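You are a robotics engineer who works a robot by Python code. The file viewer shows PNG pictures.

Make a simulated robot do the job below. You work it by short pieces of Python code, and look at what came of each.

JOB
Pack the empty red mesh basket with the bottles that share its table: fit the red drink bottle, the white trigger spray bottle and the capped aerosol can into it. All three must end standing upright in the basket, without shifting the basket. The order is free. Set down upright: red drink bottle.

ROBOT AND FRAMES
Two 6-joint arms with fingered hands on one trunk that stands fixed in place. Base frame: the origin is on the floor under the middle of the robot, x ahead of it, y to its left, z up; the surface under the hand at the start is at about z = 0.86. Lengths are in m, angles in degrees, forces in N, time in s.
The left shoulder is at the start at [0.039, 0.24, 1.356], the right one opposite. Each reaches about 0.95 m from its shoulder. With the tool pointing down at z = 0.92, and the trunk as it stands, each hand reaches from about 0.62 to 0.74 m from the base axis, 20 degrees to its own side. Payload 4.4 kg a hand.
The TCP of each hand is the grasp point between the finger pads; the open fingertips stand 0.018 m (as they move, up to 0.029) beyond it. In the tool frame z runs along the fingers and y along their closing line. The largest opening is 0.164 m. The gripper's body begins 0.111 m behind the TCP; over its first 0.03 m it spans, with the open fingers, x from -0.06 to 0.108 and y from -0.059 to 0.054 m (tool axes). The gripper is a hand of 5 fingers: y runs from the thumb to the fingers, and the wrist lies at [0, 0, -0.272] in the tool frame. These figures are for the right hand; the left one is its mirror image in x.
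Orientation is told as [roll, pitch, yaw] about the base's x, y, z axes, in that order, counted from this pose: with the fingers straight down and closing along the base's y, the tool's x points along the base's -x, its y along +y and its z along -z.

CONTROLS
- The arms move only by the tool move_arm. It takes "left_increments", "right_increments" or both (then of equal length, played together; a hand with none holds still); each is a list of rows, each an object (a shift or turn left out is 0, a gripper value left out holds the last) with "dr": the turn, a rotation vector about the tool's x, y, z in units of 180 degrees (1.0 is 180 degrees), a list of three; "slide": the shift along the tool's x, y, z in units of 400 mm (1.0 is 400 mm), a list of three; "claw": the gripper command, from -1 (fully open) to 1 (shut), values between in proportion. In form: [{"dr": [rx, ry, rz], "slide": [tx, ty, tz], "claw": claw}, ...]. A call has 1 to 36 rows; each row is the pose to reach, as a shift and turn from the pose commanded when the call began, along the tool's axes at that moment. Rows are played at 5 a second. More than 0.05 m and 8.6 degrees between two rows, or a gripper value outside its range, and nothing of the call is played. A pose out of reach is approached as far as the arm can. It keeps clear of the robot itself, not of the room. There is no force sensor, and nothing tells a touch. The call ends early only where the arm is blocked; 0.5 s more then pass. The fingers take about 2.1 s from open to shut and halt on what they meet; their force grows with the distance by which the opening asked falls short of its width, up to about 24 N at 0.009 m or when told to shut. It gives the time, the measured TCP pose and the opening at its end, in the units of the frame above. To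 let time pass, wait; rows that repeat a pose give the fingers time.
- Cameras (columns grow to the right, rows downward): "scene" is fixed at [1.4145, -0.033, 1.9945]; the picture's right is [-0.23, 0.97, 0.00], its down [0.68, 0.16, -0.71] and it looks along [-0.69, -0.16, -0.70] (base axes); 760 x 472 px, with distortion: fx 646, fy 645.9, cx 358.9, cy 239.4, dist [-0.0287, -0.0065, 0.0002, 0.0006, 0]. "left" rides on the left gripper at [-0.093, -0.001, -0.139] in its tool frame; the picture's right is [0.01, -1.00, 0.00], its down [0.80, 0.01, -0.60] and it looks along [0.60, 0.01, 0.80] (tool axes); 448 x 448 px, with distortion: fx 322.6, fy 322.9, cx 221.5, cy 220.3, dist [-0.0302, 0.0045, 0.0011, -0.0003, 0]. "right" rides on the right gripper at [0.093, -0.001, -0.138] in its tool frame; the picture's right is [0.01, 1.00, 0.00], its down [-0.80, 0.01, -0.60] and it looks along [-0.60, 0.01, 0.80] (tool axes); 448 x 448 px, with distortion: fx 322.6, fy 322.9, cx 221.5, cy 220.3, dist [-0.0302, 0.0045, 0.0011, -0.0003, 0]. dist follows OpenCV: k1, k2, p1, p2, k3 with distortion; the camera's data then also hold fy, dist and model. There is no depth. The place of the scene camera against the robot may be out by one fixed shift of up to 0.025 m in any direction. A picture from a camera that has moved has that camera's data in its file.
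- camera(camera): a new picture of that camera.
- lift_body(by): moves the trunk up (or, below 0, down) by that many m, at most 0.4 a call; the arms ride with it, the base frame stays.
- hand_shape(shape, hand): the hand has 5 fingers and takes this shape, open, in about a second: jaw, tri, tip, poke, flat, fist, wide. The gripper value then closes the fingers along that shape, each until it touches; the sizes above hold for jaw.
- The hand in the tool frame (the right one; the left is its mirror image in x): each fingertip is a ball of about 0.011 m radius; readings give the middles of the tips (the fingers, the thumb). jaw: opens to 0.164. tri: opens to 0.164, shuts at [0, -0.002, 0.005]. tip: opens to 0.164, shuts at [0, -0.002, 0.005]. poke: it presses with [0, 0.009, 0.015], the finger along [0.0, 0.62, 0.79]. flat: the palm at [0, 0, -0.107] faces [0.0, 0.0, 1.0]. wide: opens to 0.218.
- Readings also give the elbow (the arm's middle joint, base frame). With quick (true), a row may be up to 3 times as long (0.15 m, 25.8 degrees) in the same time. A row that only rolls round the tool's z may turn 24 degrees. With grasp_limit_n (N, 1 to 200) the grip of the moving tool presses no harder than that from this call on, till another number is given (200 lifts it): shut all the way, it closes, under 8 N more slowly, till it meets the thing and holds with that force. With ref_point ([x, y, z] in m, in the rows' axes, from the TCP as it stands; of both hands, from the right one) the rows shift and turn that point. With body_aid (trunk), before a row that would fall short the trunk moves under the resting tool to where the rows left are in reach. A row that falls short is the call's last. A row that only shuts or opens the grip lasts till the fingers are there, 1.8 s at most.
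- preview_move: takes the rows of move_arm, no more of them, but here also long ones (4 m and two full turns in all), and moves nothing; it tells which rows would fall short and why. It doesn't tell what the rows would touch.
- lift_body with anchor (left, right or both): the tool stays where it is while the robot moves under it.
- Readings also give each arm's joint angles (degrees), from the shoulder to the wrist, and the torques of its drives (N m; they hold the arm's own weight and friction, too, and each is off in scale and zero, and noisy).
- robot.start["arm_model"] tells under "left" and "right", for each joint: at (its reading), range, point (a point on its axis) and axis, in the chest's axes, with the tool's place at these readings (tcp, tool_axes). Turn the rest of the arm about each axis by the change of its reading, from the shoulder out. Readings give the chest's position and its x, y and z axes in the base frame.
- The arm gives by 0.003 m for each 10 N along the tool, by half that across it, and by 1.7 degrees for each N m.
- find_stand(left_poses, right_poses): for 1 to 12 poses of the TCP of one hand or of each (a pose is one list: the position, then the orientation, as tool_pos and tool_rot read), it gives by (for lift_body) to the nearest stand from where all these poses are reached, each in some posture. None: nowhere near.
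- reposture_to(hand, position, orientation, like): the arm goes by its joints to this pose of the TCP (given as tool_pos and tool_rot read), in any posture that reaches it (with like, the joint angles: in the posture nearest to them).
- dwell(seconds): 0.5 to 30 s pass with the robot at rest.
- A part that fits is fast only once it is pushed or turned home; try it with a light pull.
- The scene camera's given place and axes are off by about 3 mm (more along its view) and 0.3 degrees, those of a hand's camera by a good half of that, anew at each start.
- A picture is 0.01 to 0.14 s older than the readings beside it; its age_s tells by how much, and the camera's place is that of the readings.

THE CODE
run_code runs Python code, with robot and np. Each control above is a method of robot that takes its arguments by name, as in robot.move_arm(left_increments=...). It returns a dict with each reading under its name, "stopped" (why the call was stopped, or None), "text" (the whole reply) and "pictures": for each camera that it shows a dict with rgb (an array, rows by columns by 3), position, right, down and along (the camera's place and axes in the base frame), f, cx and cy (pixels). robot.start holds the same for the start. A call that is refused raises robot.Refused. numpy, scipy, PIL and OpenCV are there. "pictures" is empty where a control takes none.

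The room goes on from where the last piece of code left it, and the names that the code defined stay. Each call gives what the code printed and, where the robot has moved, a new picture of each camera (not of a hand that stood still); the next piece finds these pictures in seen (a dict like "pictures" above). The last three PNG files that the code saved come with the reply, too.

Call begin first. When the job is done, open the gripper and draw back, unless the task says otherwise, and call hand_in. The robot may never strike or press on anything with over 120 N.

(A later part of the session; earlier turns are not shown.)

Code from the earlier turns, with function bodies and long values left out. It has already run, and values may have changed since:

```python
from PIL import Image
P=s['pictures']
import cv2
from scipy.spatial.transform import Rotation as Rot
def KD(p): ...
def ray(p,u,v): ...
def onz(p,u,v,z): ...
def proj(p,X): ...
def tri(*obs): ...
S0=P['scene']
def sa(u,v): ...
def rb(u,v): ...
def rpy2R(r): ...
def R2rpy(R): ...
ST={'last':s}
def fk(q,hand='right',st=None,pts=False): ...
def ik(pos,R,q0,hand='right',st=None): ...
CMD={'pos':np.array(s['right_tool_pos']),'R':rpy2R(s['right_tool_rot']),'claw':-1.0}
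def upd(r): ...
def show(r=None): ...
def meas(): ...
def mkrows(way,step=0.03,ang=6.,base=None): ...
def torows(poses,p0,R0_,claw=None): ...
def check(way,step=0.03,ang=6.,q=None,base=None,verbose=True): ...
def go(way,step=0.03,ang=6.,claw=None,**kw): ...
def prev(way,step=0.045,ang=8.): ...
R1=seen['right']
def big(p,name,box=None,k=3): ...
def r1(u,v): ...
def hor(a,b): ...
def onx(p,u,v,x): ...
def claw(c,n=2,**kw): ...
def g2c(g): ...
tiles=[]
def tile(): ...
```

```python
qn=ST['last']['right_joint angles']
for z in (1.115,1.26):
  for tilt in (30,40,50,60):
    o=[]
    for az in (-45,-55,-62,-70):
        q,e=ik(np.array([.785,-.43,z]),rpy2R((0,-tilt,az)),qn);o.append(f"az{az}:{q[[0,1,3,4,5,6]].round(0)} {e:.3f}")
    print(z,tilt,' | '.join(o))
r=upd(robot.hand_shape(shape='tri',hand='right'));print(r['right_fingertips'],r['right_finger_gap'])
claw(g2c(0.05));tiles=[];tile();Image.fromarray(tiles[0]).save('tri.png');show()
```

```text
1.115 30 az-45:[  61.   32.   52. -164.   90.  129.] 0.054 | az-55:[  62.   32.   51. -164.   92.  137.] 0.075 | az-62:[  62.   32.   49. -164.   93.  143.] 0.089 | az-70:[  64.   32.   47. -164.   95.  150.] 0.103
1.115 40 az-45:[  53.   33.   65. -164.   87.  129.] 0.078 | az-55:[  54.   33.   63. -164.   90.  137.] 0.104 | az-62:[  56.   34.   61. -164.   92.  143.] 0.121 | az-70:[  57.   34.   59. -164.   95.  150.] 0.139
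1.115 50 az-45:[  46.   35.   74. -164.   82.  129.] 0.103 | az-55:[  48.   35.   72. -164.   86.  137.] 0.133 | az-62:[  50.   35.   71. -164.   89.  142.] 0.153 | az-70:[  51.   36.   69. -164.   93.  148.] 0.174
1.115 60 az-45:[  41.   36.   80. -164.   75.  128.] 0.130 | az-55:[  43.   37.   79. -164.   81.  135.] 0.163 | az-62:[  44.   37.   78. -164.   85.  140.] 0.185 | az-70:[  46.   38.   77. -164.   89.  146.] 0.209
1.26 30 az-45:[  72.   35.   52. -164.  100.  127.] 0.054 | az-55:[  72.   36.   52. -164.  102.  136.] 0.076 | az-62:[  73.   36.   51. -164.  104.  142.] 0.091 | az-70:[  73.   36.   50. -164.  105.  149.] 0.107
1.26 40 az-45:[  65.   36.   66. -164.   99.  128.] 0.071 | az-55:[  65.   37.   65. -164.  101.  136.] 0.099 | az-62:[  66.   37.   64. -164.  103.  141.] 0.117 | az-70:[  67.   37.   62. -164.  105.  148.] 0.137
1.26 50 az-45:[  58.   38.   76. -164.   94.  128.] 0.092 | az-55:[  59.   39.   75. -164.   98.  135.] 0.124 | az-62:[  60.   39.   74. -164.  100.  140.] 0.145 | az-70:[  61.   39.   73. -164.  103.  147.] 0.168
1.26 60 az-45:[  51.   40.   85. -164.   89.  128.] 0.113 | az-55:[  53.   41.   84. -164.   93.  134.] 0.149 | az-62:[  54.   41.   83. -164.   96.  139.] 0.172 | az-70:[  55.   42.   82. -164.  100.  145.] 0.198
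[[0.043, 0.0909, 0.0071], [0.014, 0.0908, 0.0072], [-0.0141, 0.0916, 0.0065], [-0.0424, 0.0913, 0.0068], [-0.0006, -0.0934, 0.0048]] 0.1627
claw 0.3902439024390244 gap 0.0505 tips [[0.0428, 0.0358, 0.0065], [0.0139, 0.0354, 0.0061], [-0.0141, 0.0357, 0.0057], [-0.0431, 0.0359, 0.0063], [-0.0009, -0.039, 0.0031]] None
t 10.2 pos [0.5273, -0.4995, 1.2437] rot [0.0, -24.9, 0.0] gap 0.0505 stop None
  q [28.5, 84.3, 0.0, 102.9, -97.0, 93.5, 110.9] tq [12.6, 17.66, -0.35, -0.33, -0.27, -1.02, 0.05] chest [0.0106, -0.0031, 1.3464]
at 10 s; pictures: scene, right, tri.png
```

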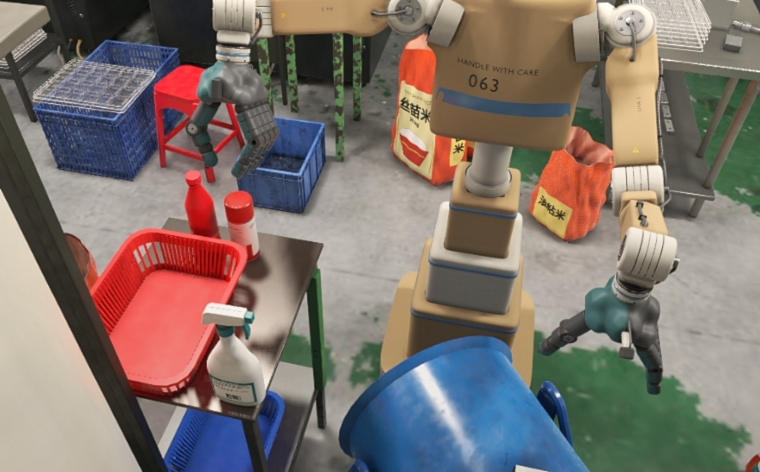

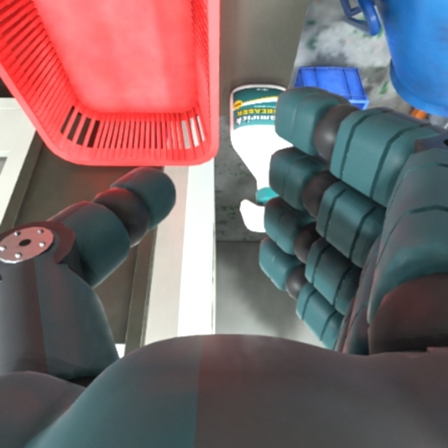

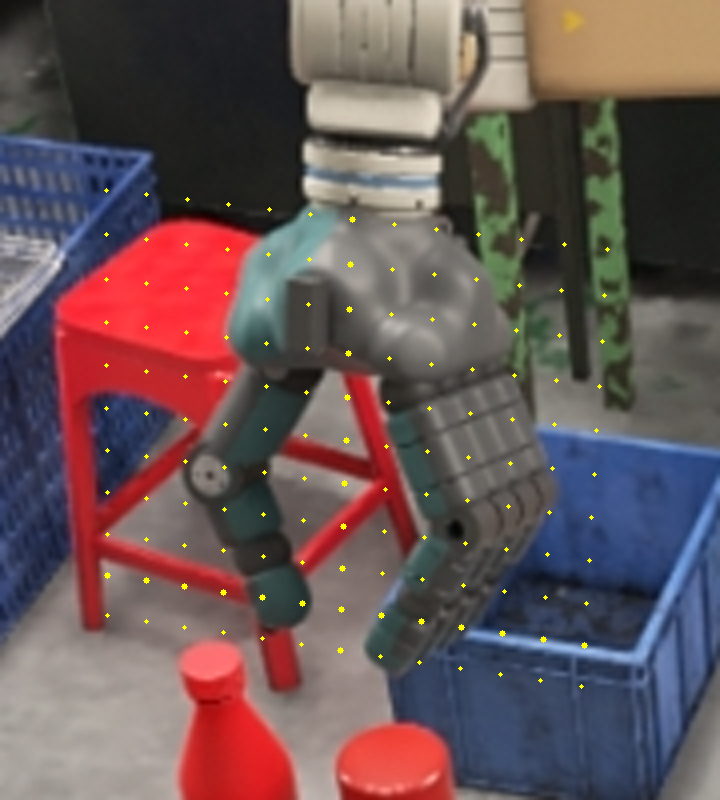

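```python
claw(g2c(0.028));claw(1.0);tiles=[];tile()
r=upd(robot.hand_shape(shape='tip',hand='right'));print(r['right_fingertips'],r['right_finger_gap'])
claw(g2c(0.03));claw(1.0);tile()
r=upd(robot.hand_shape(shape='jaw',hand='right'));CMD['claw']=-1;print(r['right_fingertips'],r['right_finger_gap'])
Image.fromarray(np.hstack(tiles)).save('tri2.png');show()
qf=[55,33,0,60,-10,-90,-45]
for z in (1.115,1.26):
  for tilt in (30,40,50):
    o=[]
    for az in (-45,-55,-62,-70):
        q,e=ik(np.array([.785,-.43,z]),rpy2R((0,-tilt,az)),qf);o.append(f"az{az}:{q[[0,1,3,4,5,6]].round(0)} {e:.3f}")
    print(z,tilt,' | '.join(o))
def RR(tilt,az,spin=0):
    return rpy2R((0,-tilt,az))@Rot.from_euler('z',spin,degrees=True).as_matrix()
for z in (1.115,1.26):
  for tilt in (18,22,26,30):
    o=[]
    for sp in (-90,90):
        q,e=ik(np.array([.785,-.43,z]),RR(tilt,0,sp),qn);o.append(f"sp{sp}:{q[[0,1,3,4,5,6]].round(0)} {e:.3f}")
    print(z,tilt,' | '.join(o))
```

```text
claw 0.6585365853658537 gap 0.0264 tips [[0.0435, 0.0257, 0.007], [0.0134, 0.0252, 0.0076], [-0.0139, 0.0247, 0.0073], [-0.0429, 0.0252, 0.0067], [-0.0002, -0.0271, 0.0031]] None
claw 1.0 gap 0.0 tips [[0.0432, 0.0047, 0.0062], [0.0139, 0.0056, 0.0059], [-0.0143, 0.0044, 0.0057], [-0.0434, 0.0048, 0.0062], [0.0002, -0.0104, 0.0019]] None
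[[0.0431, 0.0875, 0.0077], [0.014, 0.0874, 0.008], [-0.0136, 0.0876, 0.0086], [-0.0435, 0.0882, 0.0082], [0.0005, -0.0815, 0.0089]] 0.1616
claw 0.6341463414634146 gap 0.0295 tips [[0.0432, 0.0261, 0.007], [0.0149, 0.0265, 0.0067], [-0.0141, 0.0261, 0.0064], [-0.0429, 0.026, 0.0065], [-0.0001, -0.0294, 0.0029]] None
claw 1.0 gap 0.0 tips [[0.0429, 0.0048, 0.0068], [0.0151, 0.0049, 0.0056], [-0.0134, 0.0045, 0.006], [-0.0435, 0.004, 0.0061], [-0.0005, -0.0098, 0.0023]] None
[[0.0429, 0.0885, 0.0085], [0.0135, 0.0882, 0.008], [-0.0145, 0.0874, 0.0079], [-0.0429, 0.0881, 0.0079], [0.0002, -0.0851, 0.0078]] 0.1625
t 20.5 pos [0.5273, -0.4993, 1.2438] rot [0.0, -24.9, 0.0] gap 0.1625 stop None
  q [28.5, 84.3, 0.0, 102.9, -97.0, 93.4, 110.9] tq [12.67, 17.96, -0.21, -0.58, -0.2, -1.12, 0.05] chest [0.0106, -0.003, 1.3464]
1.115 30 az-45:[ 66.  26.  44.   1. -88. -49.] 0.000 | az-55:[ 71.  24.  33.  -4. -87. -39.] 0.000 | az-62:[ 79.  23.  17.  -7. -81. -31.] 0.000 | az-70:[ 83.  22.  10. -10. -80. -23.] 0.011
1.115 40 az-45:[ 58.  23.  58.  -7. -87. -46.] 0.000 | az-55:[ 63.  21.  48. -13. -88. -36.] 0.000 | az-62:[ 68.  20.  38. -17. -87. -29.] 0.000 | az-70:[ 81.  19.  10. -20. -78. -17.] 0.001
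1.115 50 az-45:[ 51.  20.  66. -17. -82. -44.] 0.000 | az-55:[ 57.  17.  56. -24. -85. -34.] 0.000 | az-62:[ 62.  16.  46. -28. -85. -27.] 0.000 | az-70:[ 71.  15.  28. -31. -83. -16.] 0.000
1.26 30 az-45:[ 81.  29.  36.   1. -96. -53.] 0.000 | az-55:[ 89.  27.  20.  -5. -91. -43.] 0.000 | az-62:[ 94.  26.  10.  -8. -87. -36.] 0.008 | az-70:[ 94.  26.  10. -10. -89. -28.] 0.020
1.26 40 az-45:[ 71.  27.  55.  -5. -97. -51.] 0.000 | az-55:[ 76.  25.  45. -12. -97. -42.] 0.000 | az-62:[ 82.  23.  34. -16. -95. -35.] 0.000 | az-70:[ 93.  22.  10. -20. -87. -25.] 0.005
1.26 50 az-45:[ 64.  25.  67. -13. -94. -50.] 0.000 | az-55:[ 69.  22.  57. -21. -95. -42.] 0.000 | az-62:[ 74.  20.  47. -25. -95. -35.] 0.000 | az-70:[ 82.  19.  29. -29. -92. -25.] 0.000
1.115 18 sp-90:[  81.   33.   10. -156.   78.  -15.] 0.002 | sp90:[  81.   33.   10. -156.   78.  165.] 0.002
1.115 22 sp-90:[  69.   34.   33. -153.   85.   -9.] 0.000 | sp90:[  69.   34.   34. -153.   85.  171.] 0.000
1.115 26 sp-90:[  63.   35.   44. -151.   85.   -7.] 0.000 | sp90:[  64.   35.   42. -150.   85.  172.] 0.004
1.115 30 sp-90:[  58.   35.   52. -149.   84.   -4.] 0.000 | sp90:[  61.   36.   47. -148.   82.  172.] 0.012
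1.26 18 sp-90:[  93.   36.   10. -159.   88.  -14.] 0.014 | sp90:[  93.   36.   10. -159.   88.  166.] 0.014
1.26 22 sp-90:[  92.   37.   10. -158.   86.  -15.] 0.001 | sp90:[  92.   37.   10. -158.   86.  165.] 0.001
1.26 26 sp-90:[  79.   38.   35. -153.   94.   -9.] 0.000 | sp90:[  79.   38.   35. -153.   94.  171.] 0.000
1.26 30 sp-90:[  73.   39.   46. -150.   94.   -6.] 0.000 | sp90:[  75.   39.   42. -150.   93.  172.] 0.007
at 21 s; pictures: scene, right, tri2.png
```

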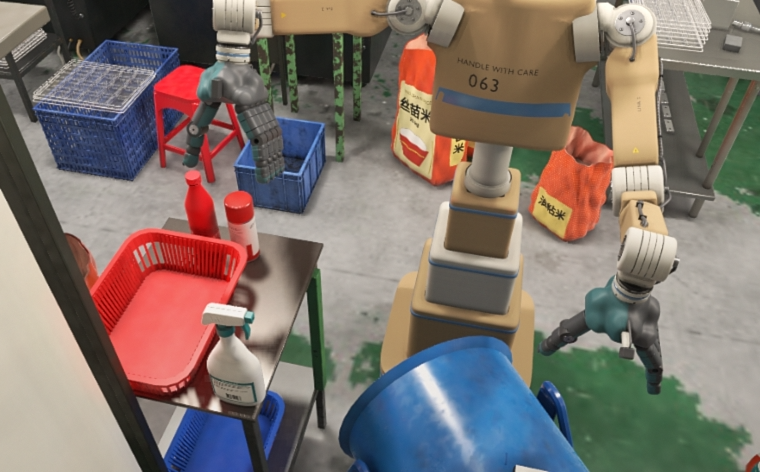

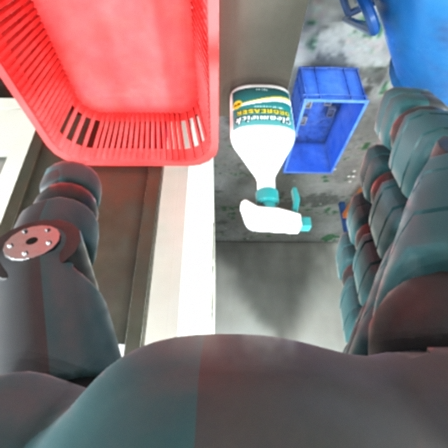

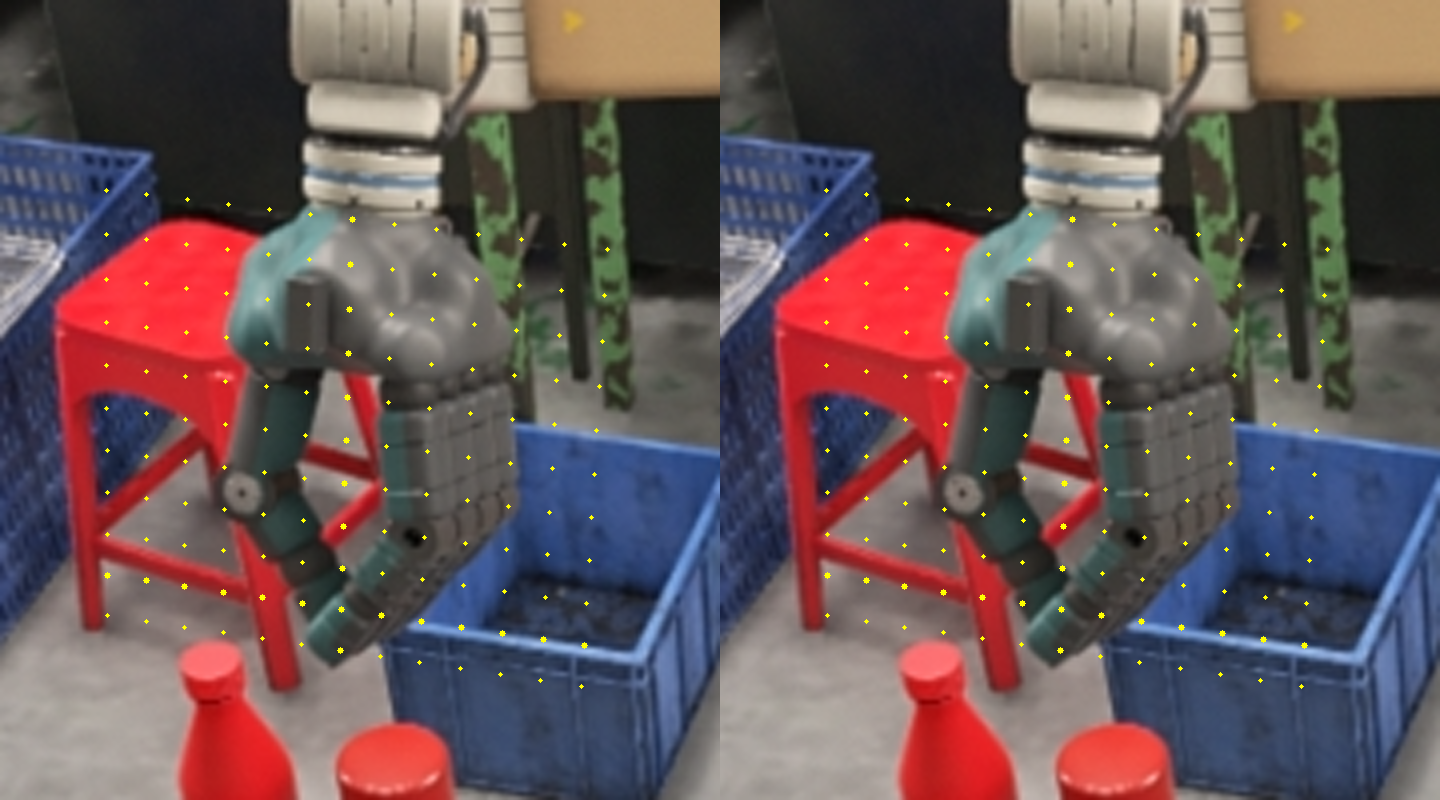

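```python
way=[((0.60,-0.44,1.22),RR(35,0)),((0.69,-0.43,1.13),RR(45,0))]
check(way)
if prev(way): 
    go(way,claw=-1.0)
    R2=robot.camera(camera='right')['pictures']['right'];big(R2,'r2.png',(112,40,336,330),5)
    print({k:v for k,v in R2.items() if k in('position','along')})
```

```text
check: err 0.0 maxstep 7.8 min [  31.   47.    0.   96. -139.   79.  103.] max [  35.   76.    0.  105. -105.   96.  113.] end [  31.   47.    0.   96. -139.   79.  103.]
every row is in reach

t 23.6 pos [0.6882, -0.4304, 1.1321] rot [0.4, -44.9, -0.5] gap 0.1626 stop None
  q [29.6, 48.1, 0.0, 98.6, -138.0, 79.4, 105.0] tq [18.59, 13.72, -0.09, 5.36, -0.25, -1.74, 0.02] chest [0.0119, -0.0017, 1.3467]
{'position': array([ 0.5239, -0.4299,  1.1655]), 'along': array([ 0.9896,  0.0051, -0.1438])}
at 24 s; pictures: scene, right, r2.png
```

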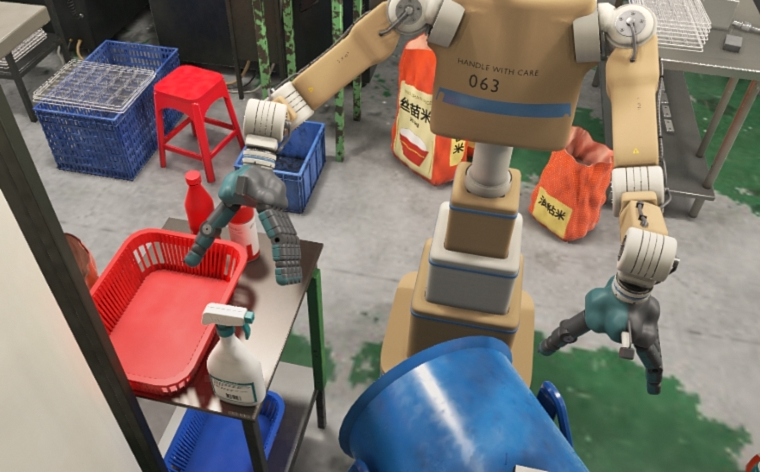

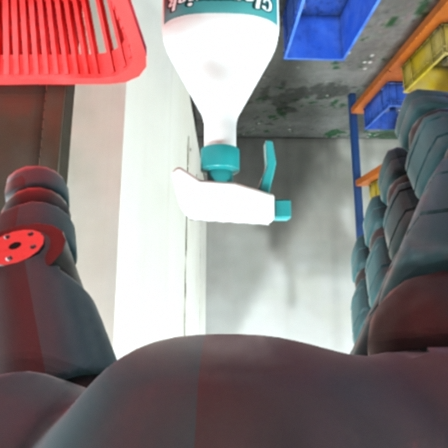

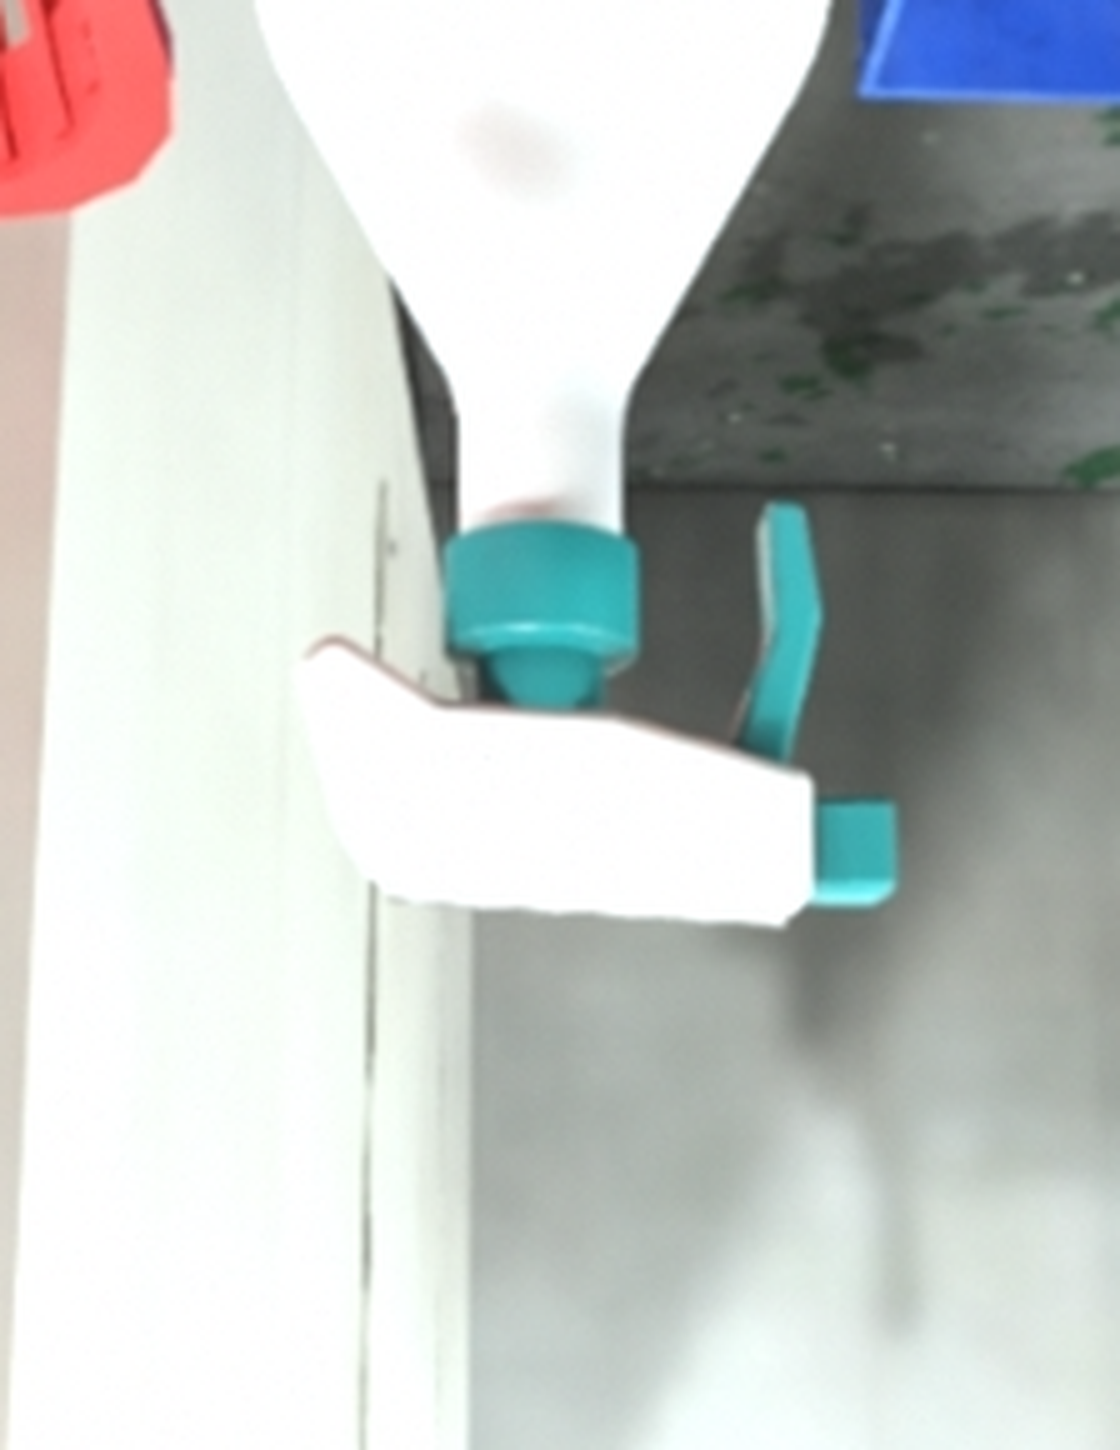

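```python
def pk(p,box,k):
    return lambda u,v:(p,box[0]+(u+.5)/k-.5,box[1]+(v+.5)/k-.5)
r2=pk(R2,(112,40),5)
print('trig',tri(r2(783,505),r1(884,568)),'nozzle',tri(r2(855,852),r1(920,677)),'collar',tri(r2(542,595),r1(803,592)))
for q in [(330,637),(440,705),(620,718),(812,778),(812,890),(390,895),(780,925),(895,802),(895,885),(783,505),(445,545),(638,545),(445,650),(460,420),(625,420)]:
    print(q,onx(*r2(*q),.772))
way=[((0.66,-0.43,1.22),RR(35,0)),((0.70,-0.43,1.23),RR(25,0,85))]
check(way,ang=8);prev(way)
print(ik(np.array([.70,-.43,1.23]),RR(25,0,90),ST['last']['right_joint angles']))
```

```text
trig (array([ 0.7897, -0.3888,  1.0567]), [0.0006, 0.0006]) nozzle (array([ 0.79  , -0.3779,  1.1177]), [0.0006, 0.0006]) collar (array([ 0.7857, -0.4308,  1.0743]), [0.001, 0.001])
(330, 637) [ 0.772  -0.4637  1.0867]
(440, 705) [ 0.772  -0.4461  1.0978]
(620, 718) [ 0.772  -0.4176  1.0998]
(812, 778) [ 0.772  -0.3873  1.1093]
(812, 890) [ 0.772  -0.3877  1.1272]
(390, 895) [ 0.772  -0.4534  1.1282]
(780, 925) [ 0.772  -0.3928  1.1327]
(895, 802) [ 0.772  -0.3743  1.1131]
(895, 885) [ 0.772  -0.3747  1.1263]
(783, 505) [ 0.772  -0.391   1.0642]
(445, 545) [ 0.772  -0.4456  1.0713]
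(638, 545) [ 0.772  -0.4146  1.0711]
(445, 650) [ 0.772  -0.4454  1.0888]
(460, 420) [ 0.772  -0.4435  1.0499]
(625, 420) [ 0.772  -0.4166  1.0497]
check: err 0.0234 maxstep 10.2 min [  33.   43.    0.   64. -142.   84.  104.] max [  63.   52.    0.   96. -130.  107.  172.] end [  63.   43.    0.   64. -142.  107.  172.]
right hand would fall short: row 14 (row 14: joint 6 at its end (1 is at the shoulder); short by 0.003 m and 8.0 degrees; another posture of the arm reaches the last pose; with body_aid the robot looks for a place from which the rows are in reach)

(array([  66.1106,   43.1208,    0.    ,   56.921 , -143.3422,  105.893 ,
        172.    ]), 0.04019758649255793)
at 24 s; pictures: scene
```

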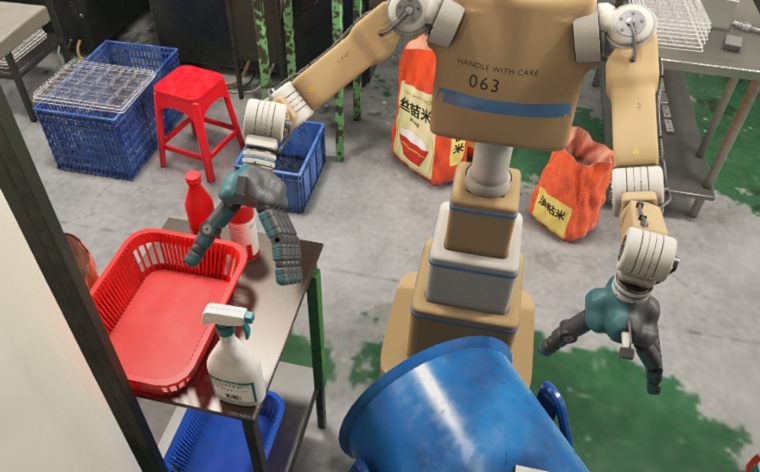

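```python
print('fan', hor((S0,500,338),rb(1340,110)), onz(S0,500,338,.9), onz(S0,345,440,.9), tri((S0,545,385),(P['left'],225,172)))
for q in ([20,50,0,85,-130,20,100],[15,55,0,85,-120,20,100],[20,55,0,75,-120,20,100]):
    p,R,pp=fk(q,pts=True);print(q,p,R2rpy(R),R[:,2],'elbow',pp[3],'wrist',pp[5])
```

```text
fan [0.398 0.088] [0.5528 0.0696 0.9   ] [ 0.8511 -0.1904  0.9   ] (array([0.4072, 0.2343, 0.5434]), [0.0089, 0.0089])
[20, 50, 0, 85, -130, 20, 100] [ 0.7517 -0.5048  1.1954] [ 66.1207 -78.9253 -64.3599] [ 0.9962  0.0375 -0.0778] elbow [ 0.1603 -0.5032  1.1483] wrist [ 0.4808 -0.515   1.2166]
[15, 55, 0, 85, -120, 20, 100] [ 0.7225 -0.5385  1.1657] [ 59.5721 -72.4066 -58.5873] [ 0.9875  0.0374 -0.1531] elbow [ 0.1301 -0.5254  1.162 ] wrist [ 0.454  -0.5487  1.2073]
[20, 55, 0, 75, -120, 20, 100] [ 0.7415 -0.6018  1.1633] [ 59.3719 -70.3237 -64.8505] [ 0.9828 -0.0686 -0.1715] elbow [ 0.1544 -0.5223  1.1718] wrist [ 0.4743 -0.5832  1.21  ]
at 24 s; pictures: none, as the robot has not moved
```

```python
qa=np.array([33,50,0,100,-135,18,102.])
p,R,pp=fk(qa,pts=True);print(p,R2rpy(R),R[:,2],'elbow',pp[3],'wrist',pp[5])
qc=np.array(ST['last']['right_joint angles'])
way=[((0.66,-0.43,1.18),RR(48,0))]+[fk(qc+(qa-qc)*f) for f in (0.3,0.5,0.75,1)]
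for w in way: print(w[0])
check(way);prev(way)
```

```text
[ 0.7317 -0.3474  1.4553] [ 178.5693  -70.9291 -162.0891] [0.9067 0.2668 0.3266] elbow [ 0.222  -0.4918  1.1846] wrist [ 0.4852 -0.42    1.3665]
(0.66, -0.43, 1.18)
[ 0.7309 -0.3988  1.2223]
[ 0.7485 -0.3813  1.287 ]
[ 0.751  -0.3621  1.3719]
[ 0.7317 -0.3474  1.4553]
check: err 0.0 maxstep 6.1 min [  28.   49.    0.   99. -137.   18.  102.] max [  33.   55.    0.  105. -133.   79.  110.] end [  33.   50.    0.  100. -135.   18.  102.]
every row is in reach
at 24 s; pictures: scene
```

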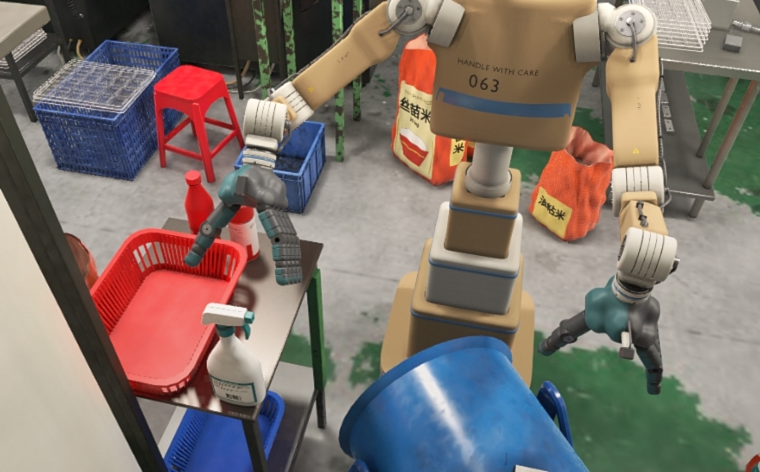

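```python
way=[((0.65,-0.43,1.21),RR(50,0))]+[fk(qc+(qa-qc)*f) for f in (0.5,0.75,1)]
if prev(way):
    go(way)
    l=ST['last'];q=l['right_joint angles']
    like=[q[0],q[1],0,q[3],q[4]+180,-q[5],q[6]-180]
    r=upd(robot.reposture_to(hand='right',position=l['right_tool_pos'],orientation=l['right_tool_rot'],like=like))
    show(r);CMD['pos'],CMD['R']=np.array(l['right_tool_pos']),rpy2R(l['right_tool_rot'])
```

```text
every row is in reach

t 26.9 pos [0.7295, -0.3496, 1.4588] rot [178.8, -70.8, -162.0] gap 0.1626 stop None
  q [32.5, 51.7, 0.0, 102.1, -137.4, 18.3, 106.1] tq [17.78, 13.42, -0.24, 5.23, -0.07, -2.42, 0.2] chest [0.0121, -0.0015, 1.3467]
t 32.5 pos [0.7285, -0.3477, 1.4594] rot [178.7, -70.7, -161.8] gap 0.1626 stop None
  q [32.4, 51.8, 0.0, 101.9, 43.2, -17.9, -74.3] tq [17.7, 13.51, -0.41, 4.87, -0.08, 2.11, 0.18] chest [0.0119, -0.0016, 1.3467]
at 32 s; pictures: scene, right
```

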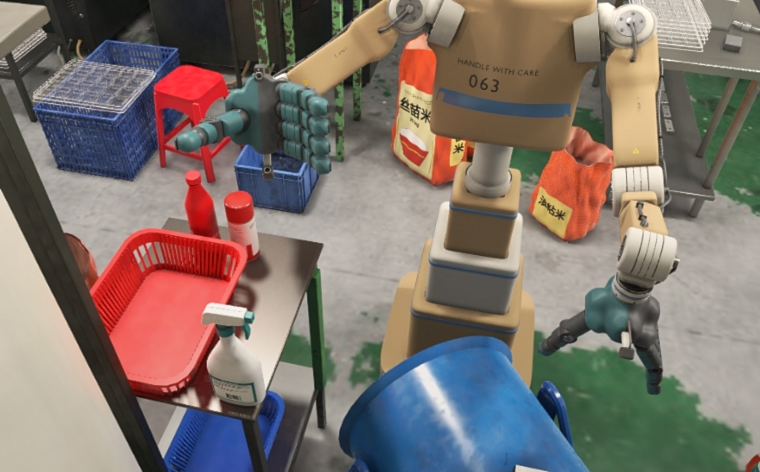

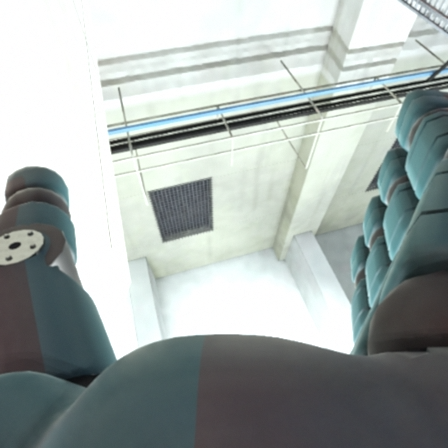

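```python
qc=np.array(ST['last']['right_joint angles'])
T=np.array([0.755,-0.43,1.215]);RT=RR(24,0,90)
qb,e=ik(T,RT,[65,40,0,50,30,-90,0]);print(qb,e)
way=[fk(qc+(qb-qc)*f) for f in (0.25,0.5,0.75)]+[(T,RT)]
for w in way: print(w[0])
check(way)
if prev(way):
    go(way,claw=g2c(0.10))
    R3=robot.camera(camera='right')['pictures']['right'];big(R3,'r3.png')
    print({k:v for k,v in R3.items() if k in('position','along')})
```

```text
[ 67.9133  38.9914   0.      51.4807  31.3945 -99.3277  -4.1027] 9.523602276083537e-09
[ 0.7954 -0.4096  1.4006]
[ 0.8248 -0.4488  1.3254]
[ 0.8094 -0.4546  1.2571]
[ 0.755 -0.43   1.215]
check: err 0.0 maxstep 5.3 min [ 34.  39.   0.  51.  31. -99. -71.] max [ 68.  50.   0.  99.  42. -22.  -4.] end [ 68.  39.   0.  51.  31. -99.  -4.]
every row is in reach

t 38.2 pos [0.755, -0.4302, 1.2144] rot [23.9, 0.0, -89.9] gap 0.0994 stop None
  q [66.9, 39.6, 0.0, 54.9, 32.3, -101.2, -2.9] tq [25.38, 10.49, -0.27, 7.35, 0.12, 1.09, -0.03] chest [0.0133, -0.0017, 1.3467]
{'position': array([ 0.6996, -0.338 ,  1.3425]), 'along': array([ 0.3313, -0.5978, -0.73  ])}
at 38 s; pictures: scene, right, r3.png
```

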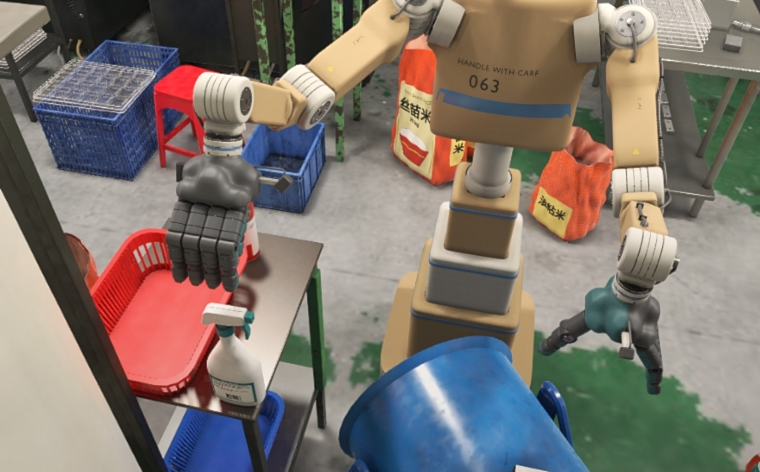

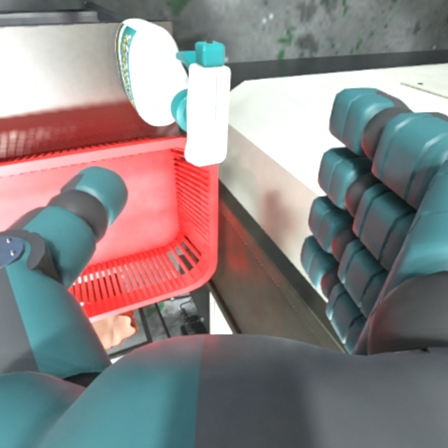

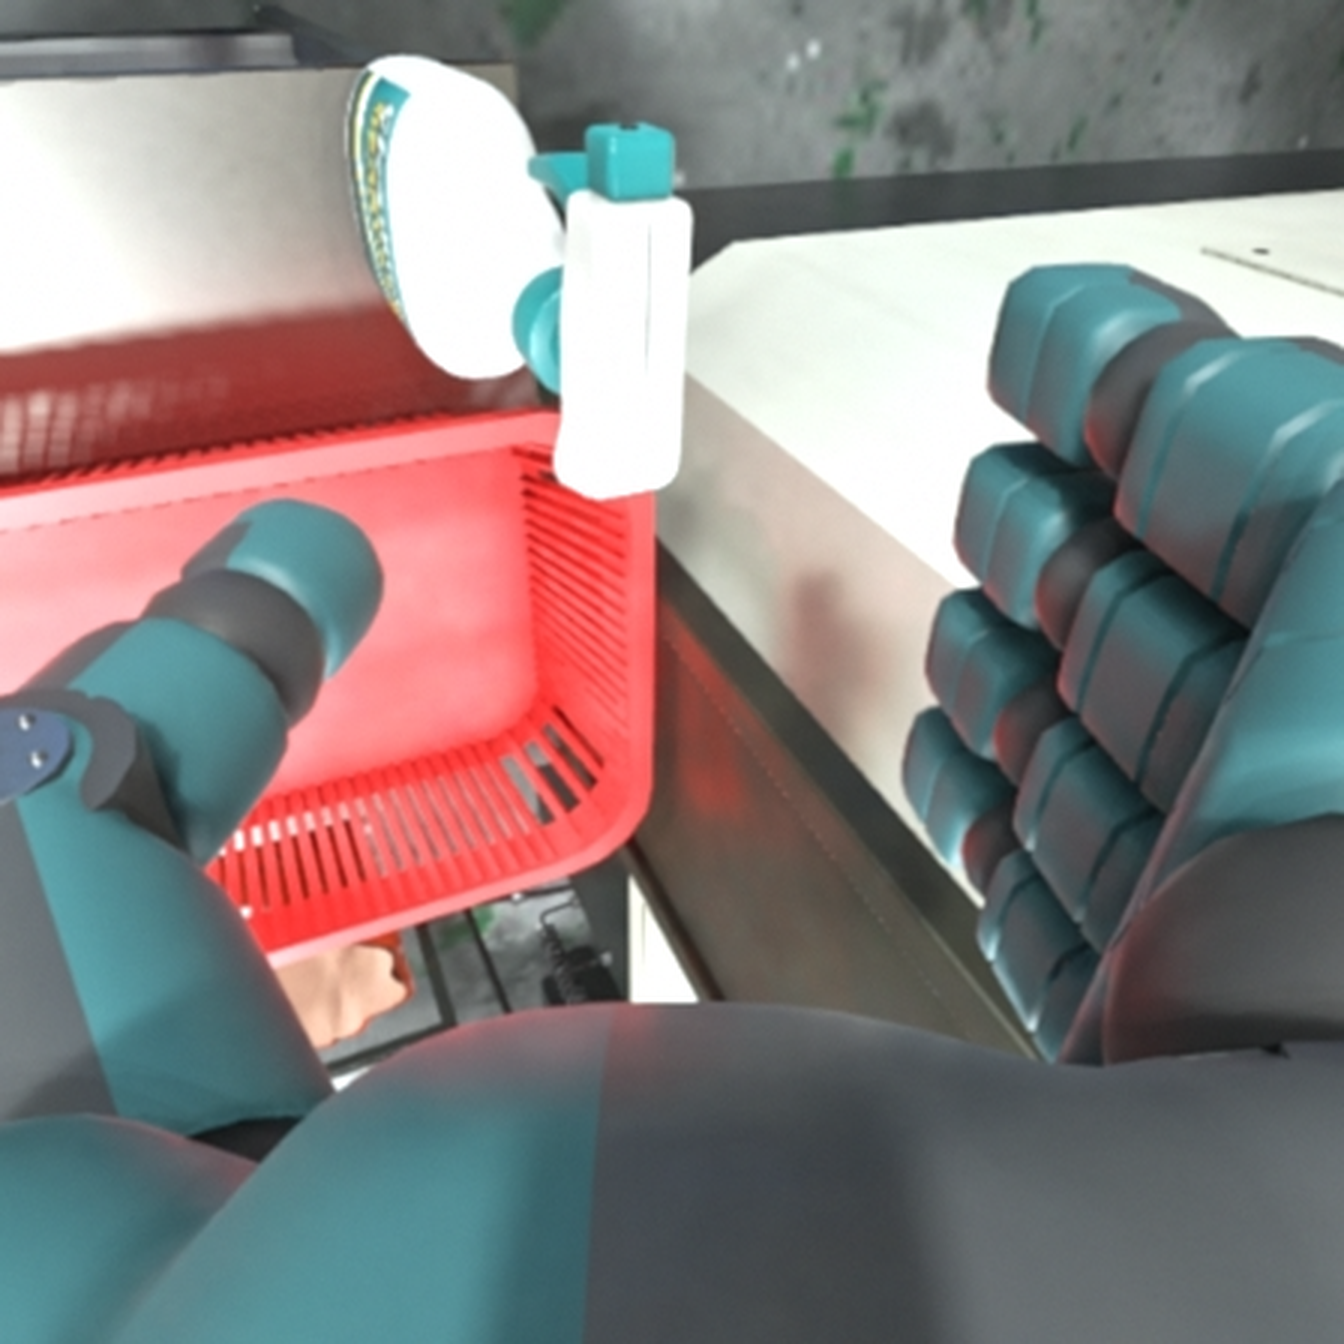

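```python
r3=pk(R3,(0,0),3)
print('nozzle face centre',tri(r3(629,127),r2(897,848),r1(935,677)))
print('trigger tip',tri(r3(533,168),r2(783,505),r1(884,568)))
for q in [(570,215),(692,215),(560,460),(680,460),(650,230),(647,360)]:
    print(q,onz(*r3(*q),1.128),onz(*r3(*q),1.10))
print('collar near edge',onz(*r3(513,325),1.072),onz(*r3(513,325),1.085))
print('body',onz(*r3(345,130),.86),onz(*r3(370,260),.86),onz(*r3(410,55),.96),onz(*r3(480,378),.96))
print('table corner',onz(*r3(515,65),.858))
print('basket far rim',onz(*r3(655,600),.965),onz(*r3(400,915),.965),onz(*r3(200,455),.965),'floor',onz(*r3(530,600),.862),onz(*r3(400,765),.862))
print('post',hor(r3(800,690),r1(485,600)),hor(r3(800,790),r1(440,600)))
for tilt in (18,20,22,24):
    print(tilt,ik(np.array([.79,-.43,1.115]),RR(tilt,0,90),ST['last']['right_joint angles']))
    prev([(np.array([.79,-.43,1.115]),RR(tilt,0,90))])
```

```text
nozzle face centre (array([ 0.7909, -0.3705,  1.117 ]), [0.0002, 0.0005, 0.0006])
trigger tip (array([ 0.7864, -0.3889,  1.0581]), [0.0013, 0.0002, 0.0013])
(570, 215) [ 0.7723 -0.3853  1.128 ] [ 0.7818 -0.3915  1.1   ]
(692, 215) [ 0.8017 -0.3874  1.128 ] [ 0.815  -0.3939  1.1   ]
(560, 460) [ 0.7671 -0.4422  1.128 ] [ 0.7759 -0.4558  1.1   ]
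(680, 460) [ 0.8002 -0.448   1.128 ] [ 0.8133 -0.4623  1.1   ]
(650, 230) [ 0.7913 -0.3899  1.128 ] [ 0.8032 -0.3966  1.1   ]
(647, 360) [ 0.7906 -0.4198  1.128 ] [ 0.8025 -0.4305  1.1   ]
collar near edge [ 0.7729 -0.4256  1.072 ] [ 0.7694 -0.4214  1.085 ]
body [ 0.7627 -0.4023  0.86  ] [ 0.7648 -0.4564  0.86  ] [ 0.7748 -0.3674  0.96  ] [ 0.7877 -0.4817  0.96  ]
table corner [ 0.8409 -0.3802  0.858 ]
basket far rim [ 0.8645 -0.6062  0.965 ] [ 0.7098 -0.7777  0.965 ] [ 0.6771 -0.4939  0.965 ] floor [ 0.827  -0.6586  0.862 ] [ 0.7335 -0.76    0.862 ]
post [ 0.8979 -0.6097] [ 0.8792 -0.6326]
18 (array([ 81.0162,  33.2131,   0.    ,  10.0972,  23.8165, -77.7516,
       -14.9171]), 0.0037307049396471067)
right hand would fall short: row 3 (row 3: the arm is stretched; short by 0.009 m and 0.0 degrees; no clear posture reaches the last pose from here; it does with the tool turned by [0.0, -15.0, 0.0] degrees about the base axes; with body_aid the robot looks for a place from which the rows are in reach)

20 (array([ 75.0606,  33.5759,   0.    ,  21.8485,  25.5512, -81.709 ,
       -12.3462]), 6.325248883961155e-10)
every row is in reach

22 (array([ 70.0439,  34.0006,   0.    ,  31.48  ,  27.1158, -83.953 ,
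       -10.0005]), 1.464961943743501e-11)
every row is in reach

24 (array([ 66.5553,  34.3868,   0.    ,  37.8845,  28.3292, -84.5723,
        -8.3641]), 1.1135094605391864e-09)
every row is in reach
at 38 s; pictures: scene
```

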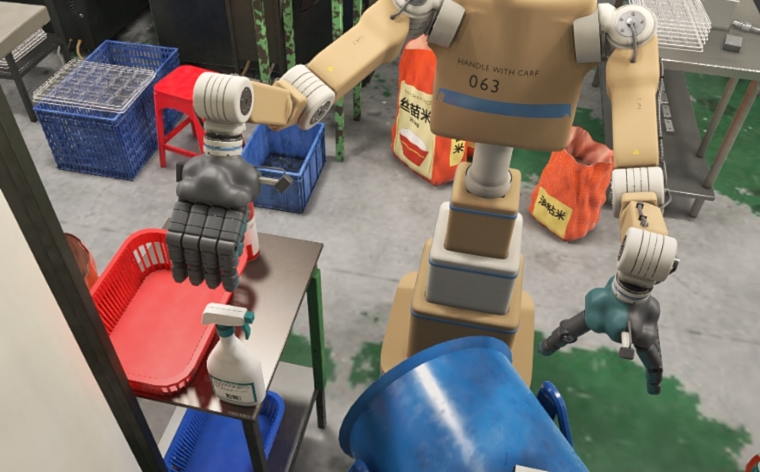

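```python
G=np.array([0.788,-0.43,1.115]);RG=RR(20.5,0,90)
way=[(G-0.05*RG[:,2],RG),(G,RG)]
check(way)
if prev(way):
    go(way,step=0.015)
    claw(g2c(0.05));show()
    R4=robot.camera(camera='right')['pictures']['right'];big(R4,'r4.png')
    big(robot.camera(camera='scene')['pictures']['scene'],'s4.png',(150,200,330,440),5)
```

```text
check: err 0.0 maxstep 8.4 min [ 68.  34.   0.  27.  26. -97. -11.] max [ 72.  38.   0.  47.  30. -84.  -6.] end [ 72.  34.   0.  27.  26. -84. -11.]
every row is in reach

t 40.2 pos [0.7895, -0.43, 1.1145] rot [20.3, 0.0, -90.1] gap 0.0994 stop None
  q [69.8, 34.1, 0.0, 33.6, 26.8, -87.0, -9.1] tq [26.19, 11.43, -0.28, 8.74, 0.25, 0.83, -0.01] chest [0.0135, -0.0024, 1.3479]
claw 0.3902439024390244 gap 0.0516 tips [[0.0424, 0.0356, 0.0063], [0.0136, 0.0356, 0.0058], [-0.0135, 0.0355, 0.0052], [-0.0435, 0.036, 0.0062], [-0.0005, -0.0392, 0.0027]] None
t 42.0 pos [0.7892, -0.4302, 1.1147] rot [20.3, 0.0, -90.1] gap 0.0516 stop None
  q [69.7, 34.1, 0.0, 33.8, 26.8, -87.0, -9.0] tq [26.6, 10.94, -0.21, 8.6, 0.21, 0.91, 0.0] chest [0.0131, -0.0025, 1.3479]
at 42 s; pictures: scene, right, r4.png, s4.png
```

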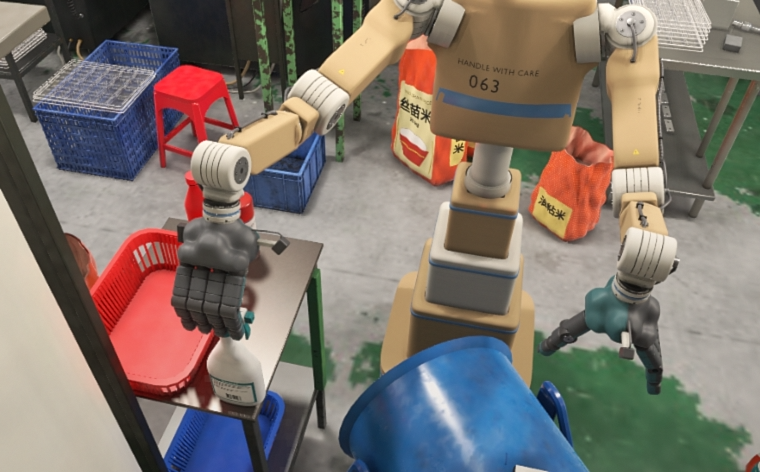

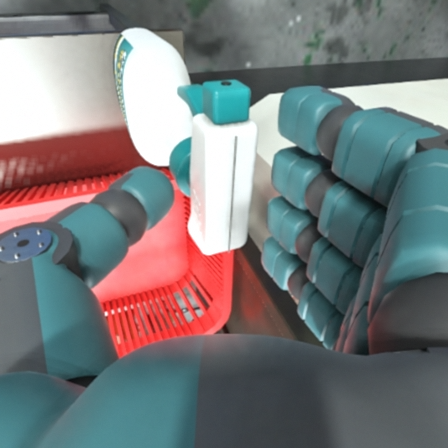

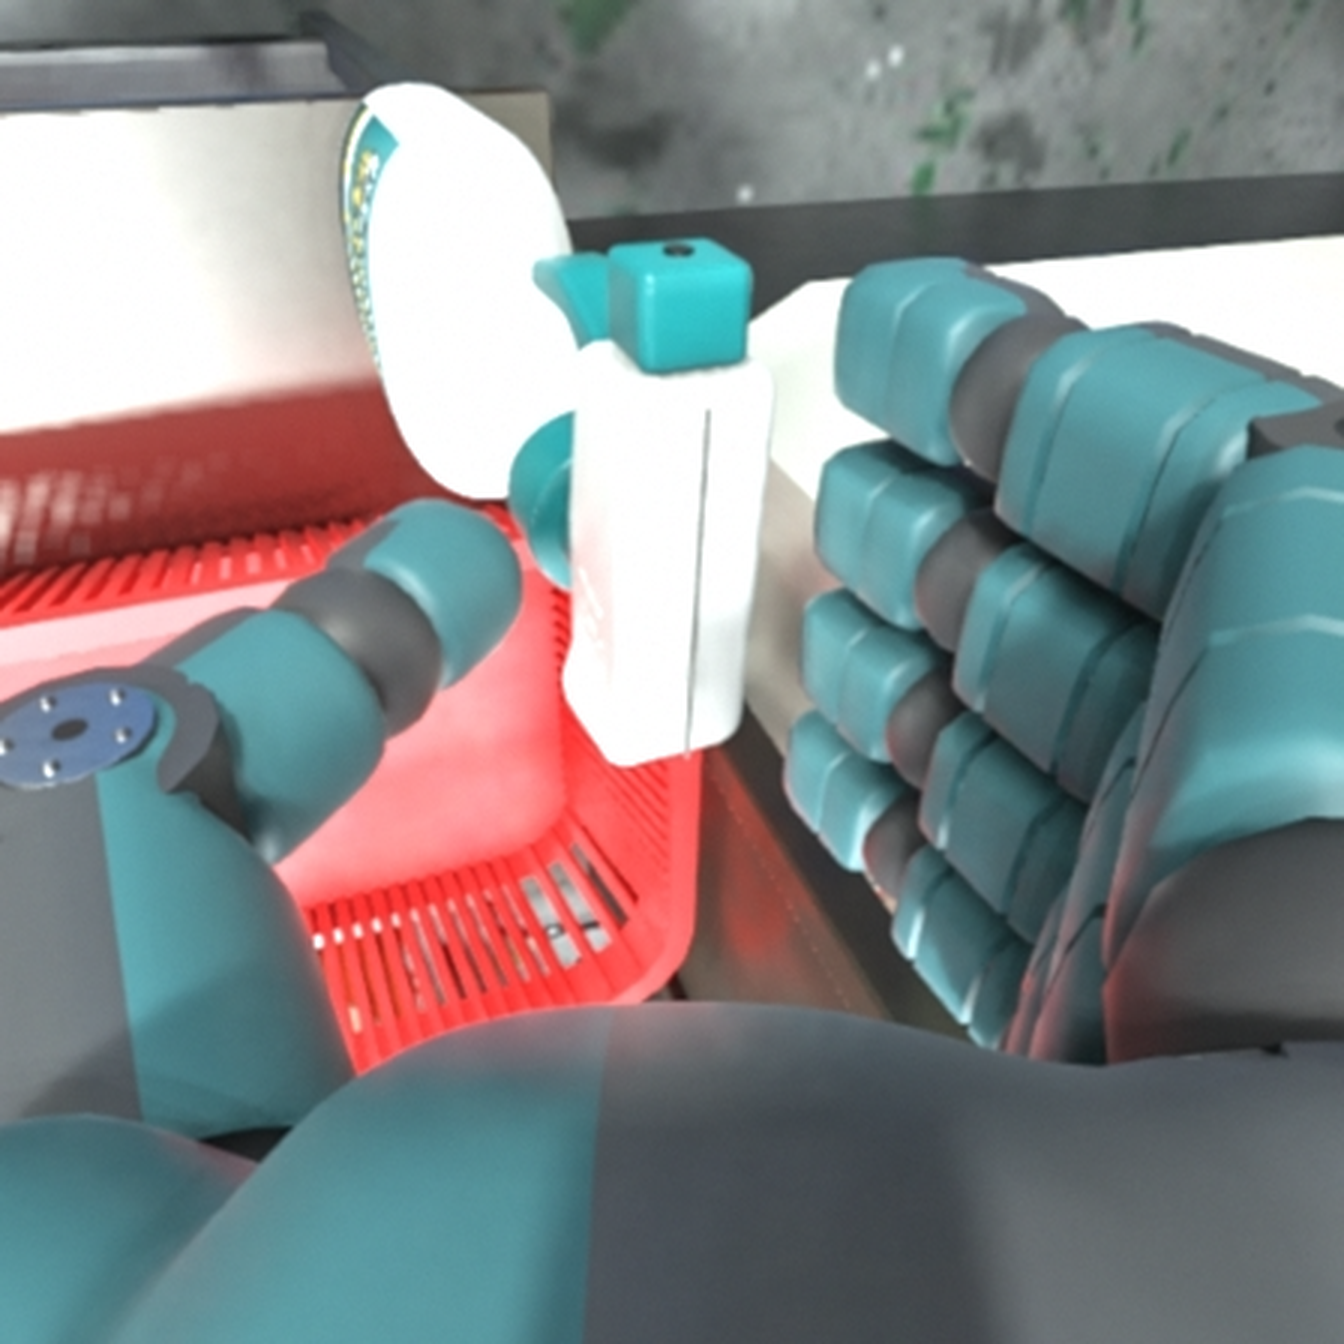

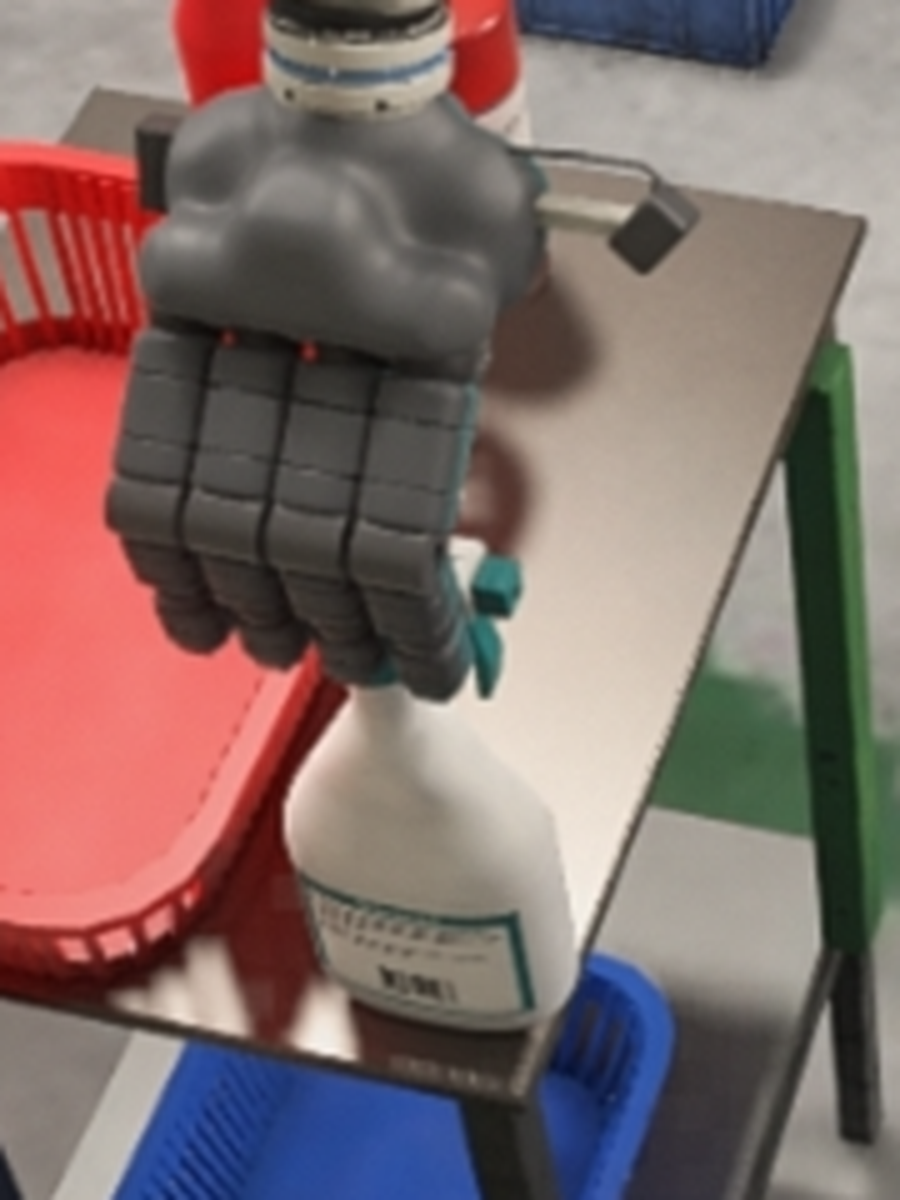

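```python
r4=pk(R4,(0,0),3)
print('nozzle hole',tri(r4(678,250),r3(629,127),r2(897,848)))
go([(G+[-0.0015,0,0],RG)])
claw(g2c(0.034));claw(g2c(0.026));
R5=robot.camera(camera='right')['pictures']['right'];big(R5,'r5.png',(80,0,380,300),3)
show()
```

```text
nozzle hole (array([ 0.7901, -0.3702,  1.1172]), [0.0006, 0.0006, 0.0])
t 42.5 pos [0.7862, -0.4293, 1.1162] rot [20.4, -0.1, -90.1] gap 0.0508 stop None
  q [68.8, 34.2, 0.0, 35.8, 27.0, -87.9, -8.5] tq [26.7, 11.24, -0.24, 8.29, 0.25, 0.89, -0.04] chest [0.0131, -0.0025, 1.3478]
claw 0.5853658536585366 gap 0.035 tips [[0.0431, 0.0271, 0.0057], [0.0146, 0.0273, 0.0059], [-0.0144, 0.0278, 0.0061], [-0.0432, 0.0282, 0.0054], [0.0008, -0.0292, 0.003]] None
claw 0.6829268292682927 gap 0.0267 tips [[0.0426, 0.0243, 0.0076], [0.0144, 0.0251, 0.0067], [-0.0145, 0.0252, 0.0073], [-0.0435, 0.0243, 0.0074], [0.0002, -0.0278, 0.0033]] None
t 45.4 pos [0.7863, -0.4295, 1.1157] rot [20.3, 0.0, -90.1] gap 0.0267 stop None
  q [69.0, 34.2, 0.0, 35.4, 27.0, -87.8, -8.6] tq [26.04, 10.84, -0.13, 8.85, 0.23, 0.8, 0.02] chest [0.0132, -0.0025, 1.3479]
at 45 s; pictures: scene, right, r5.png
```

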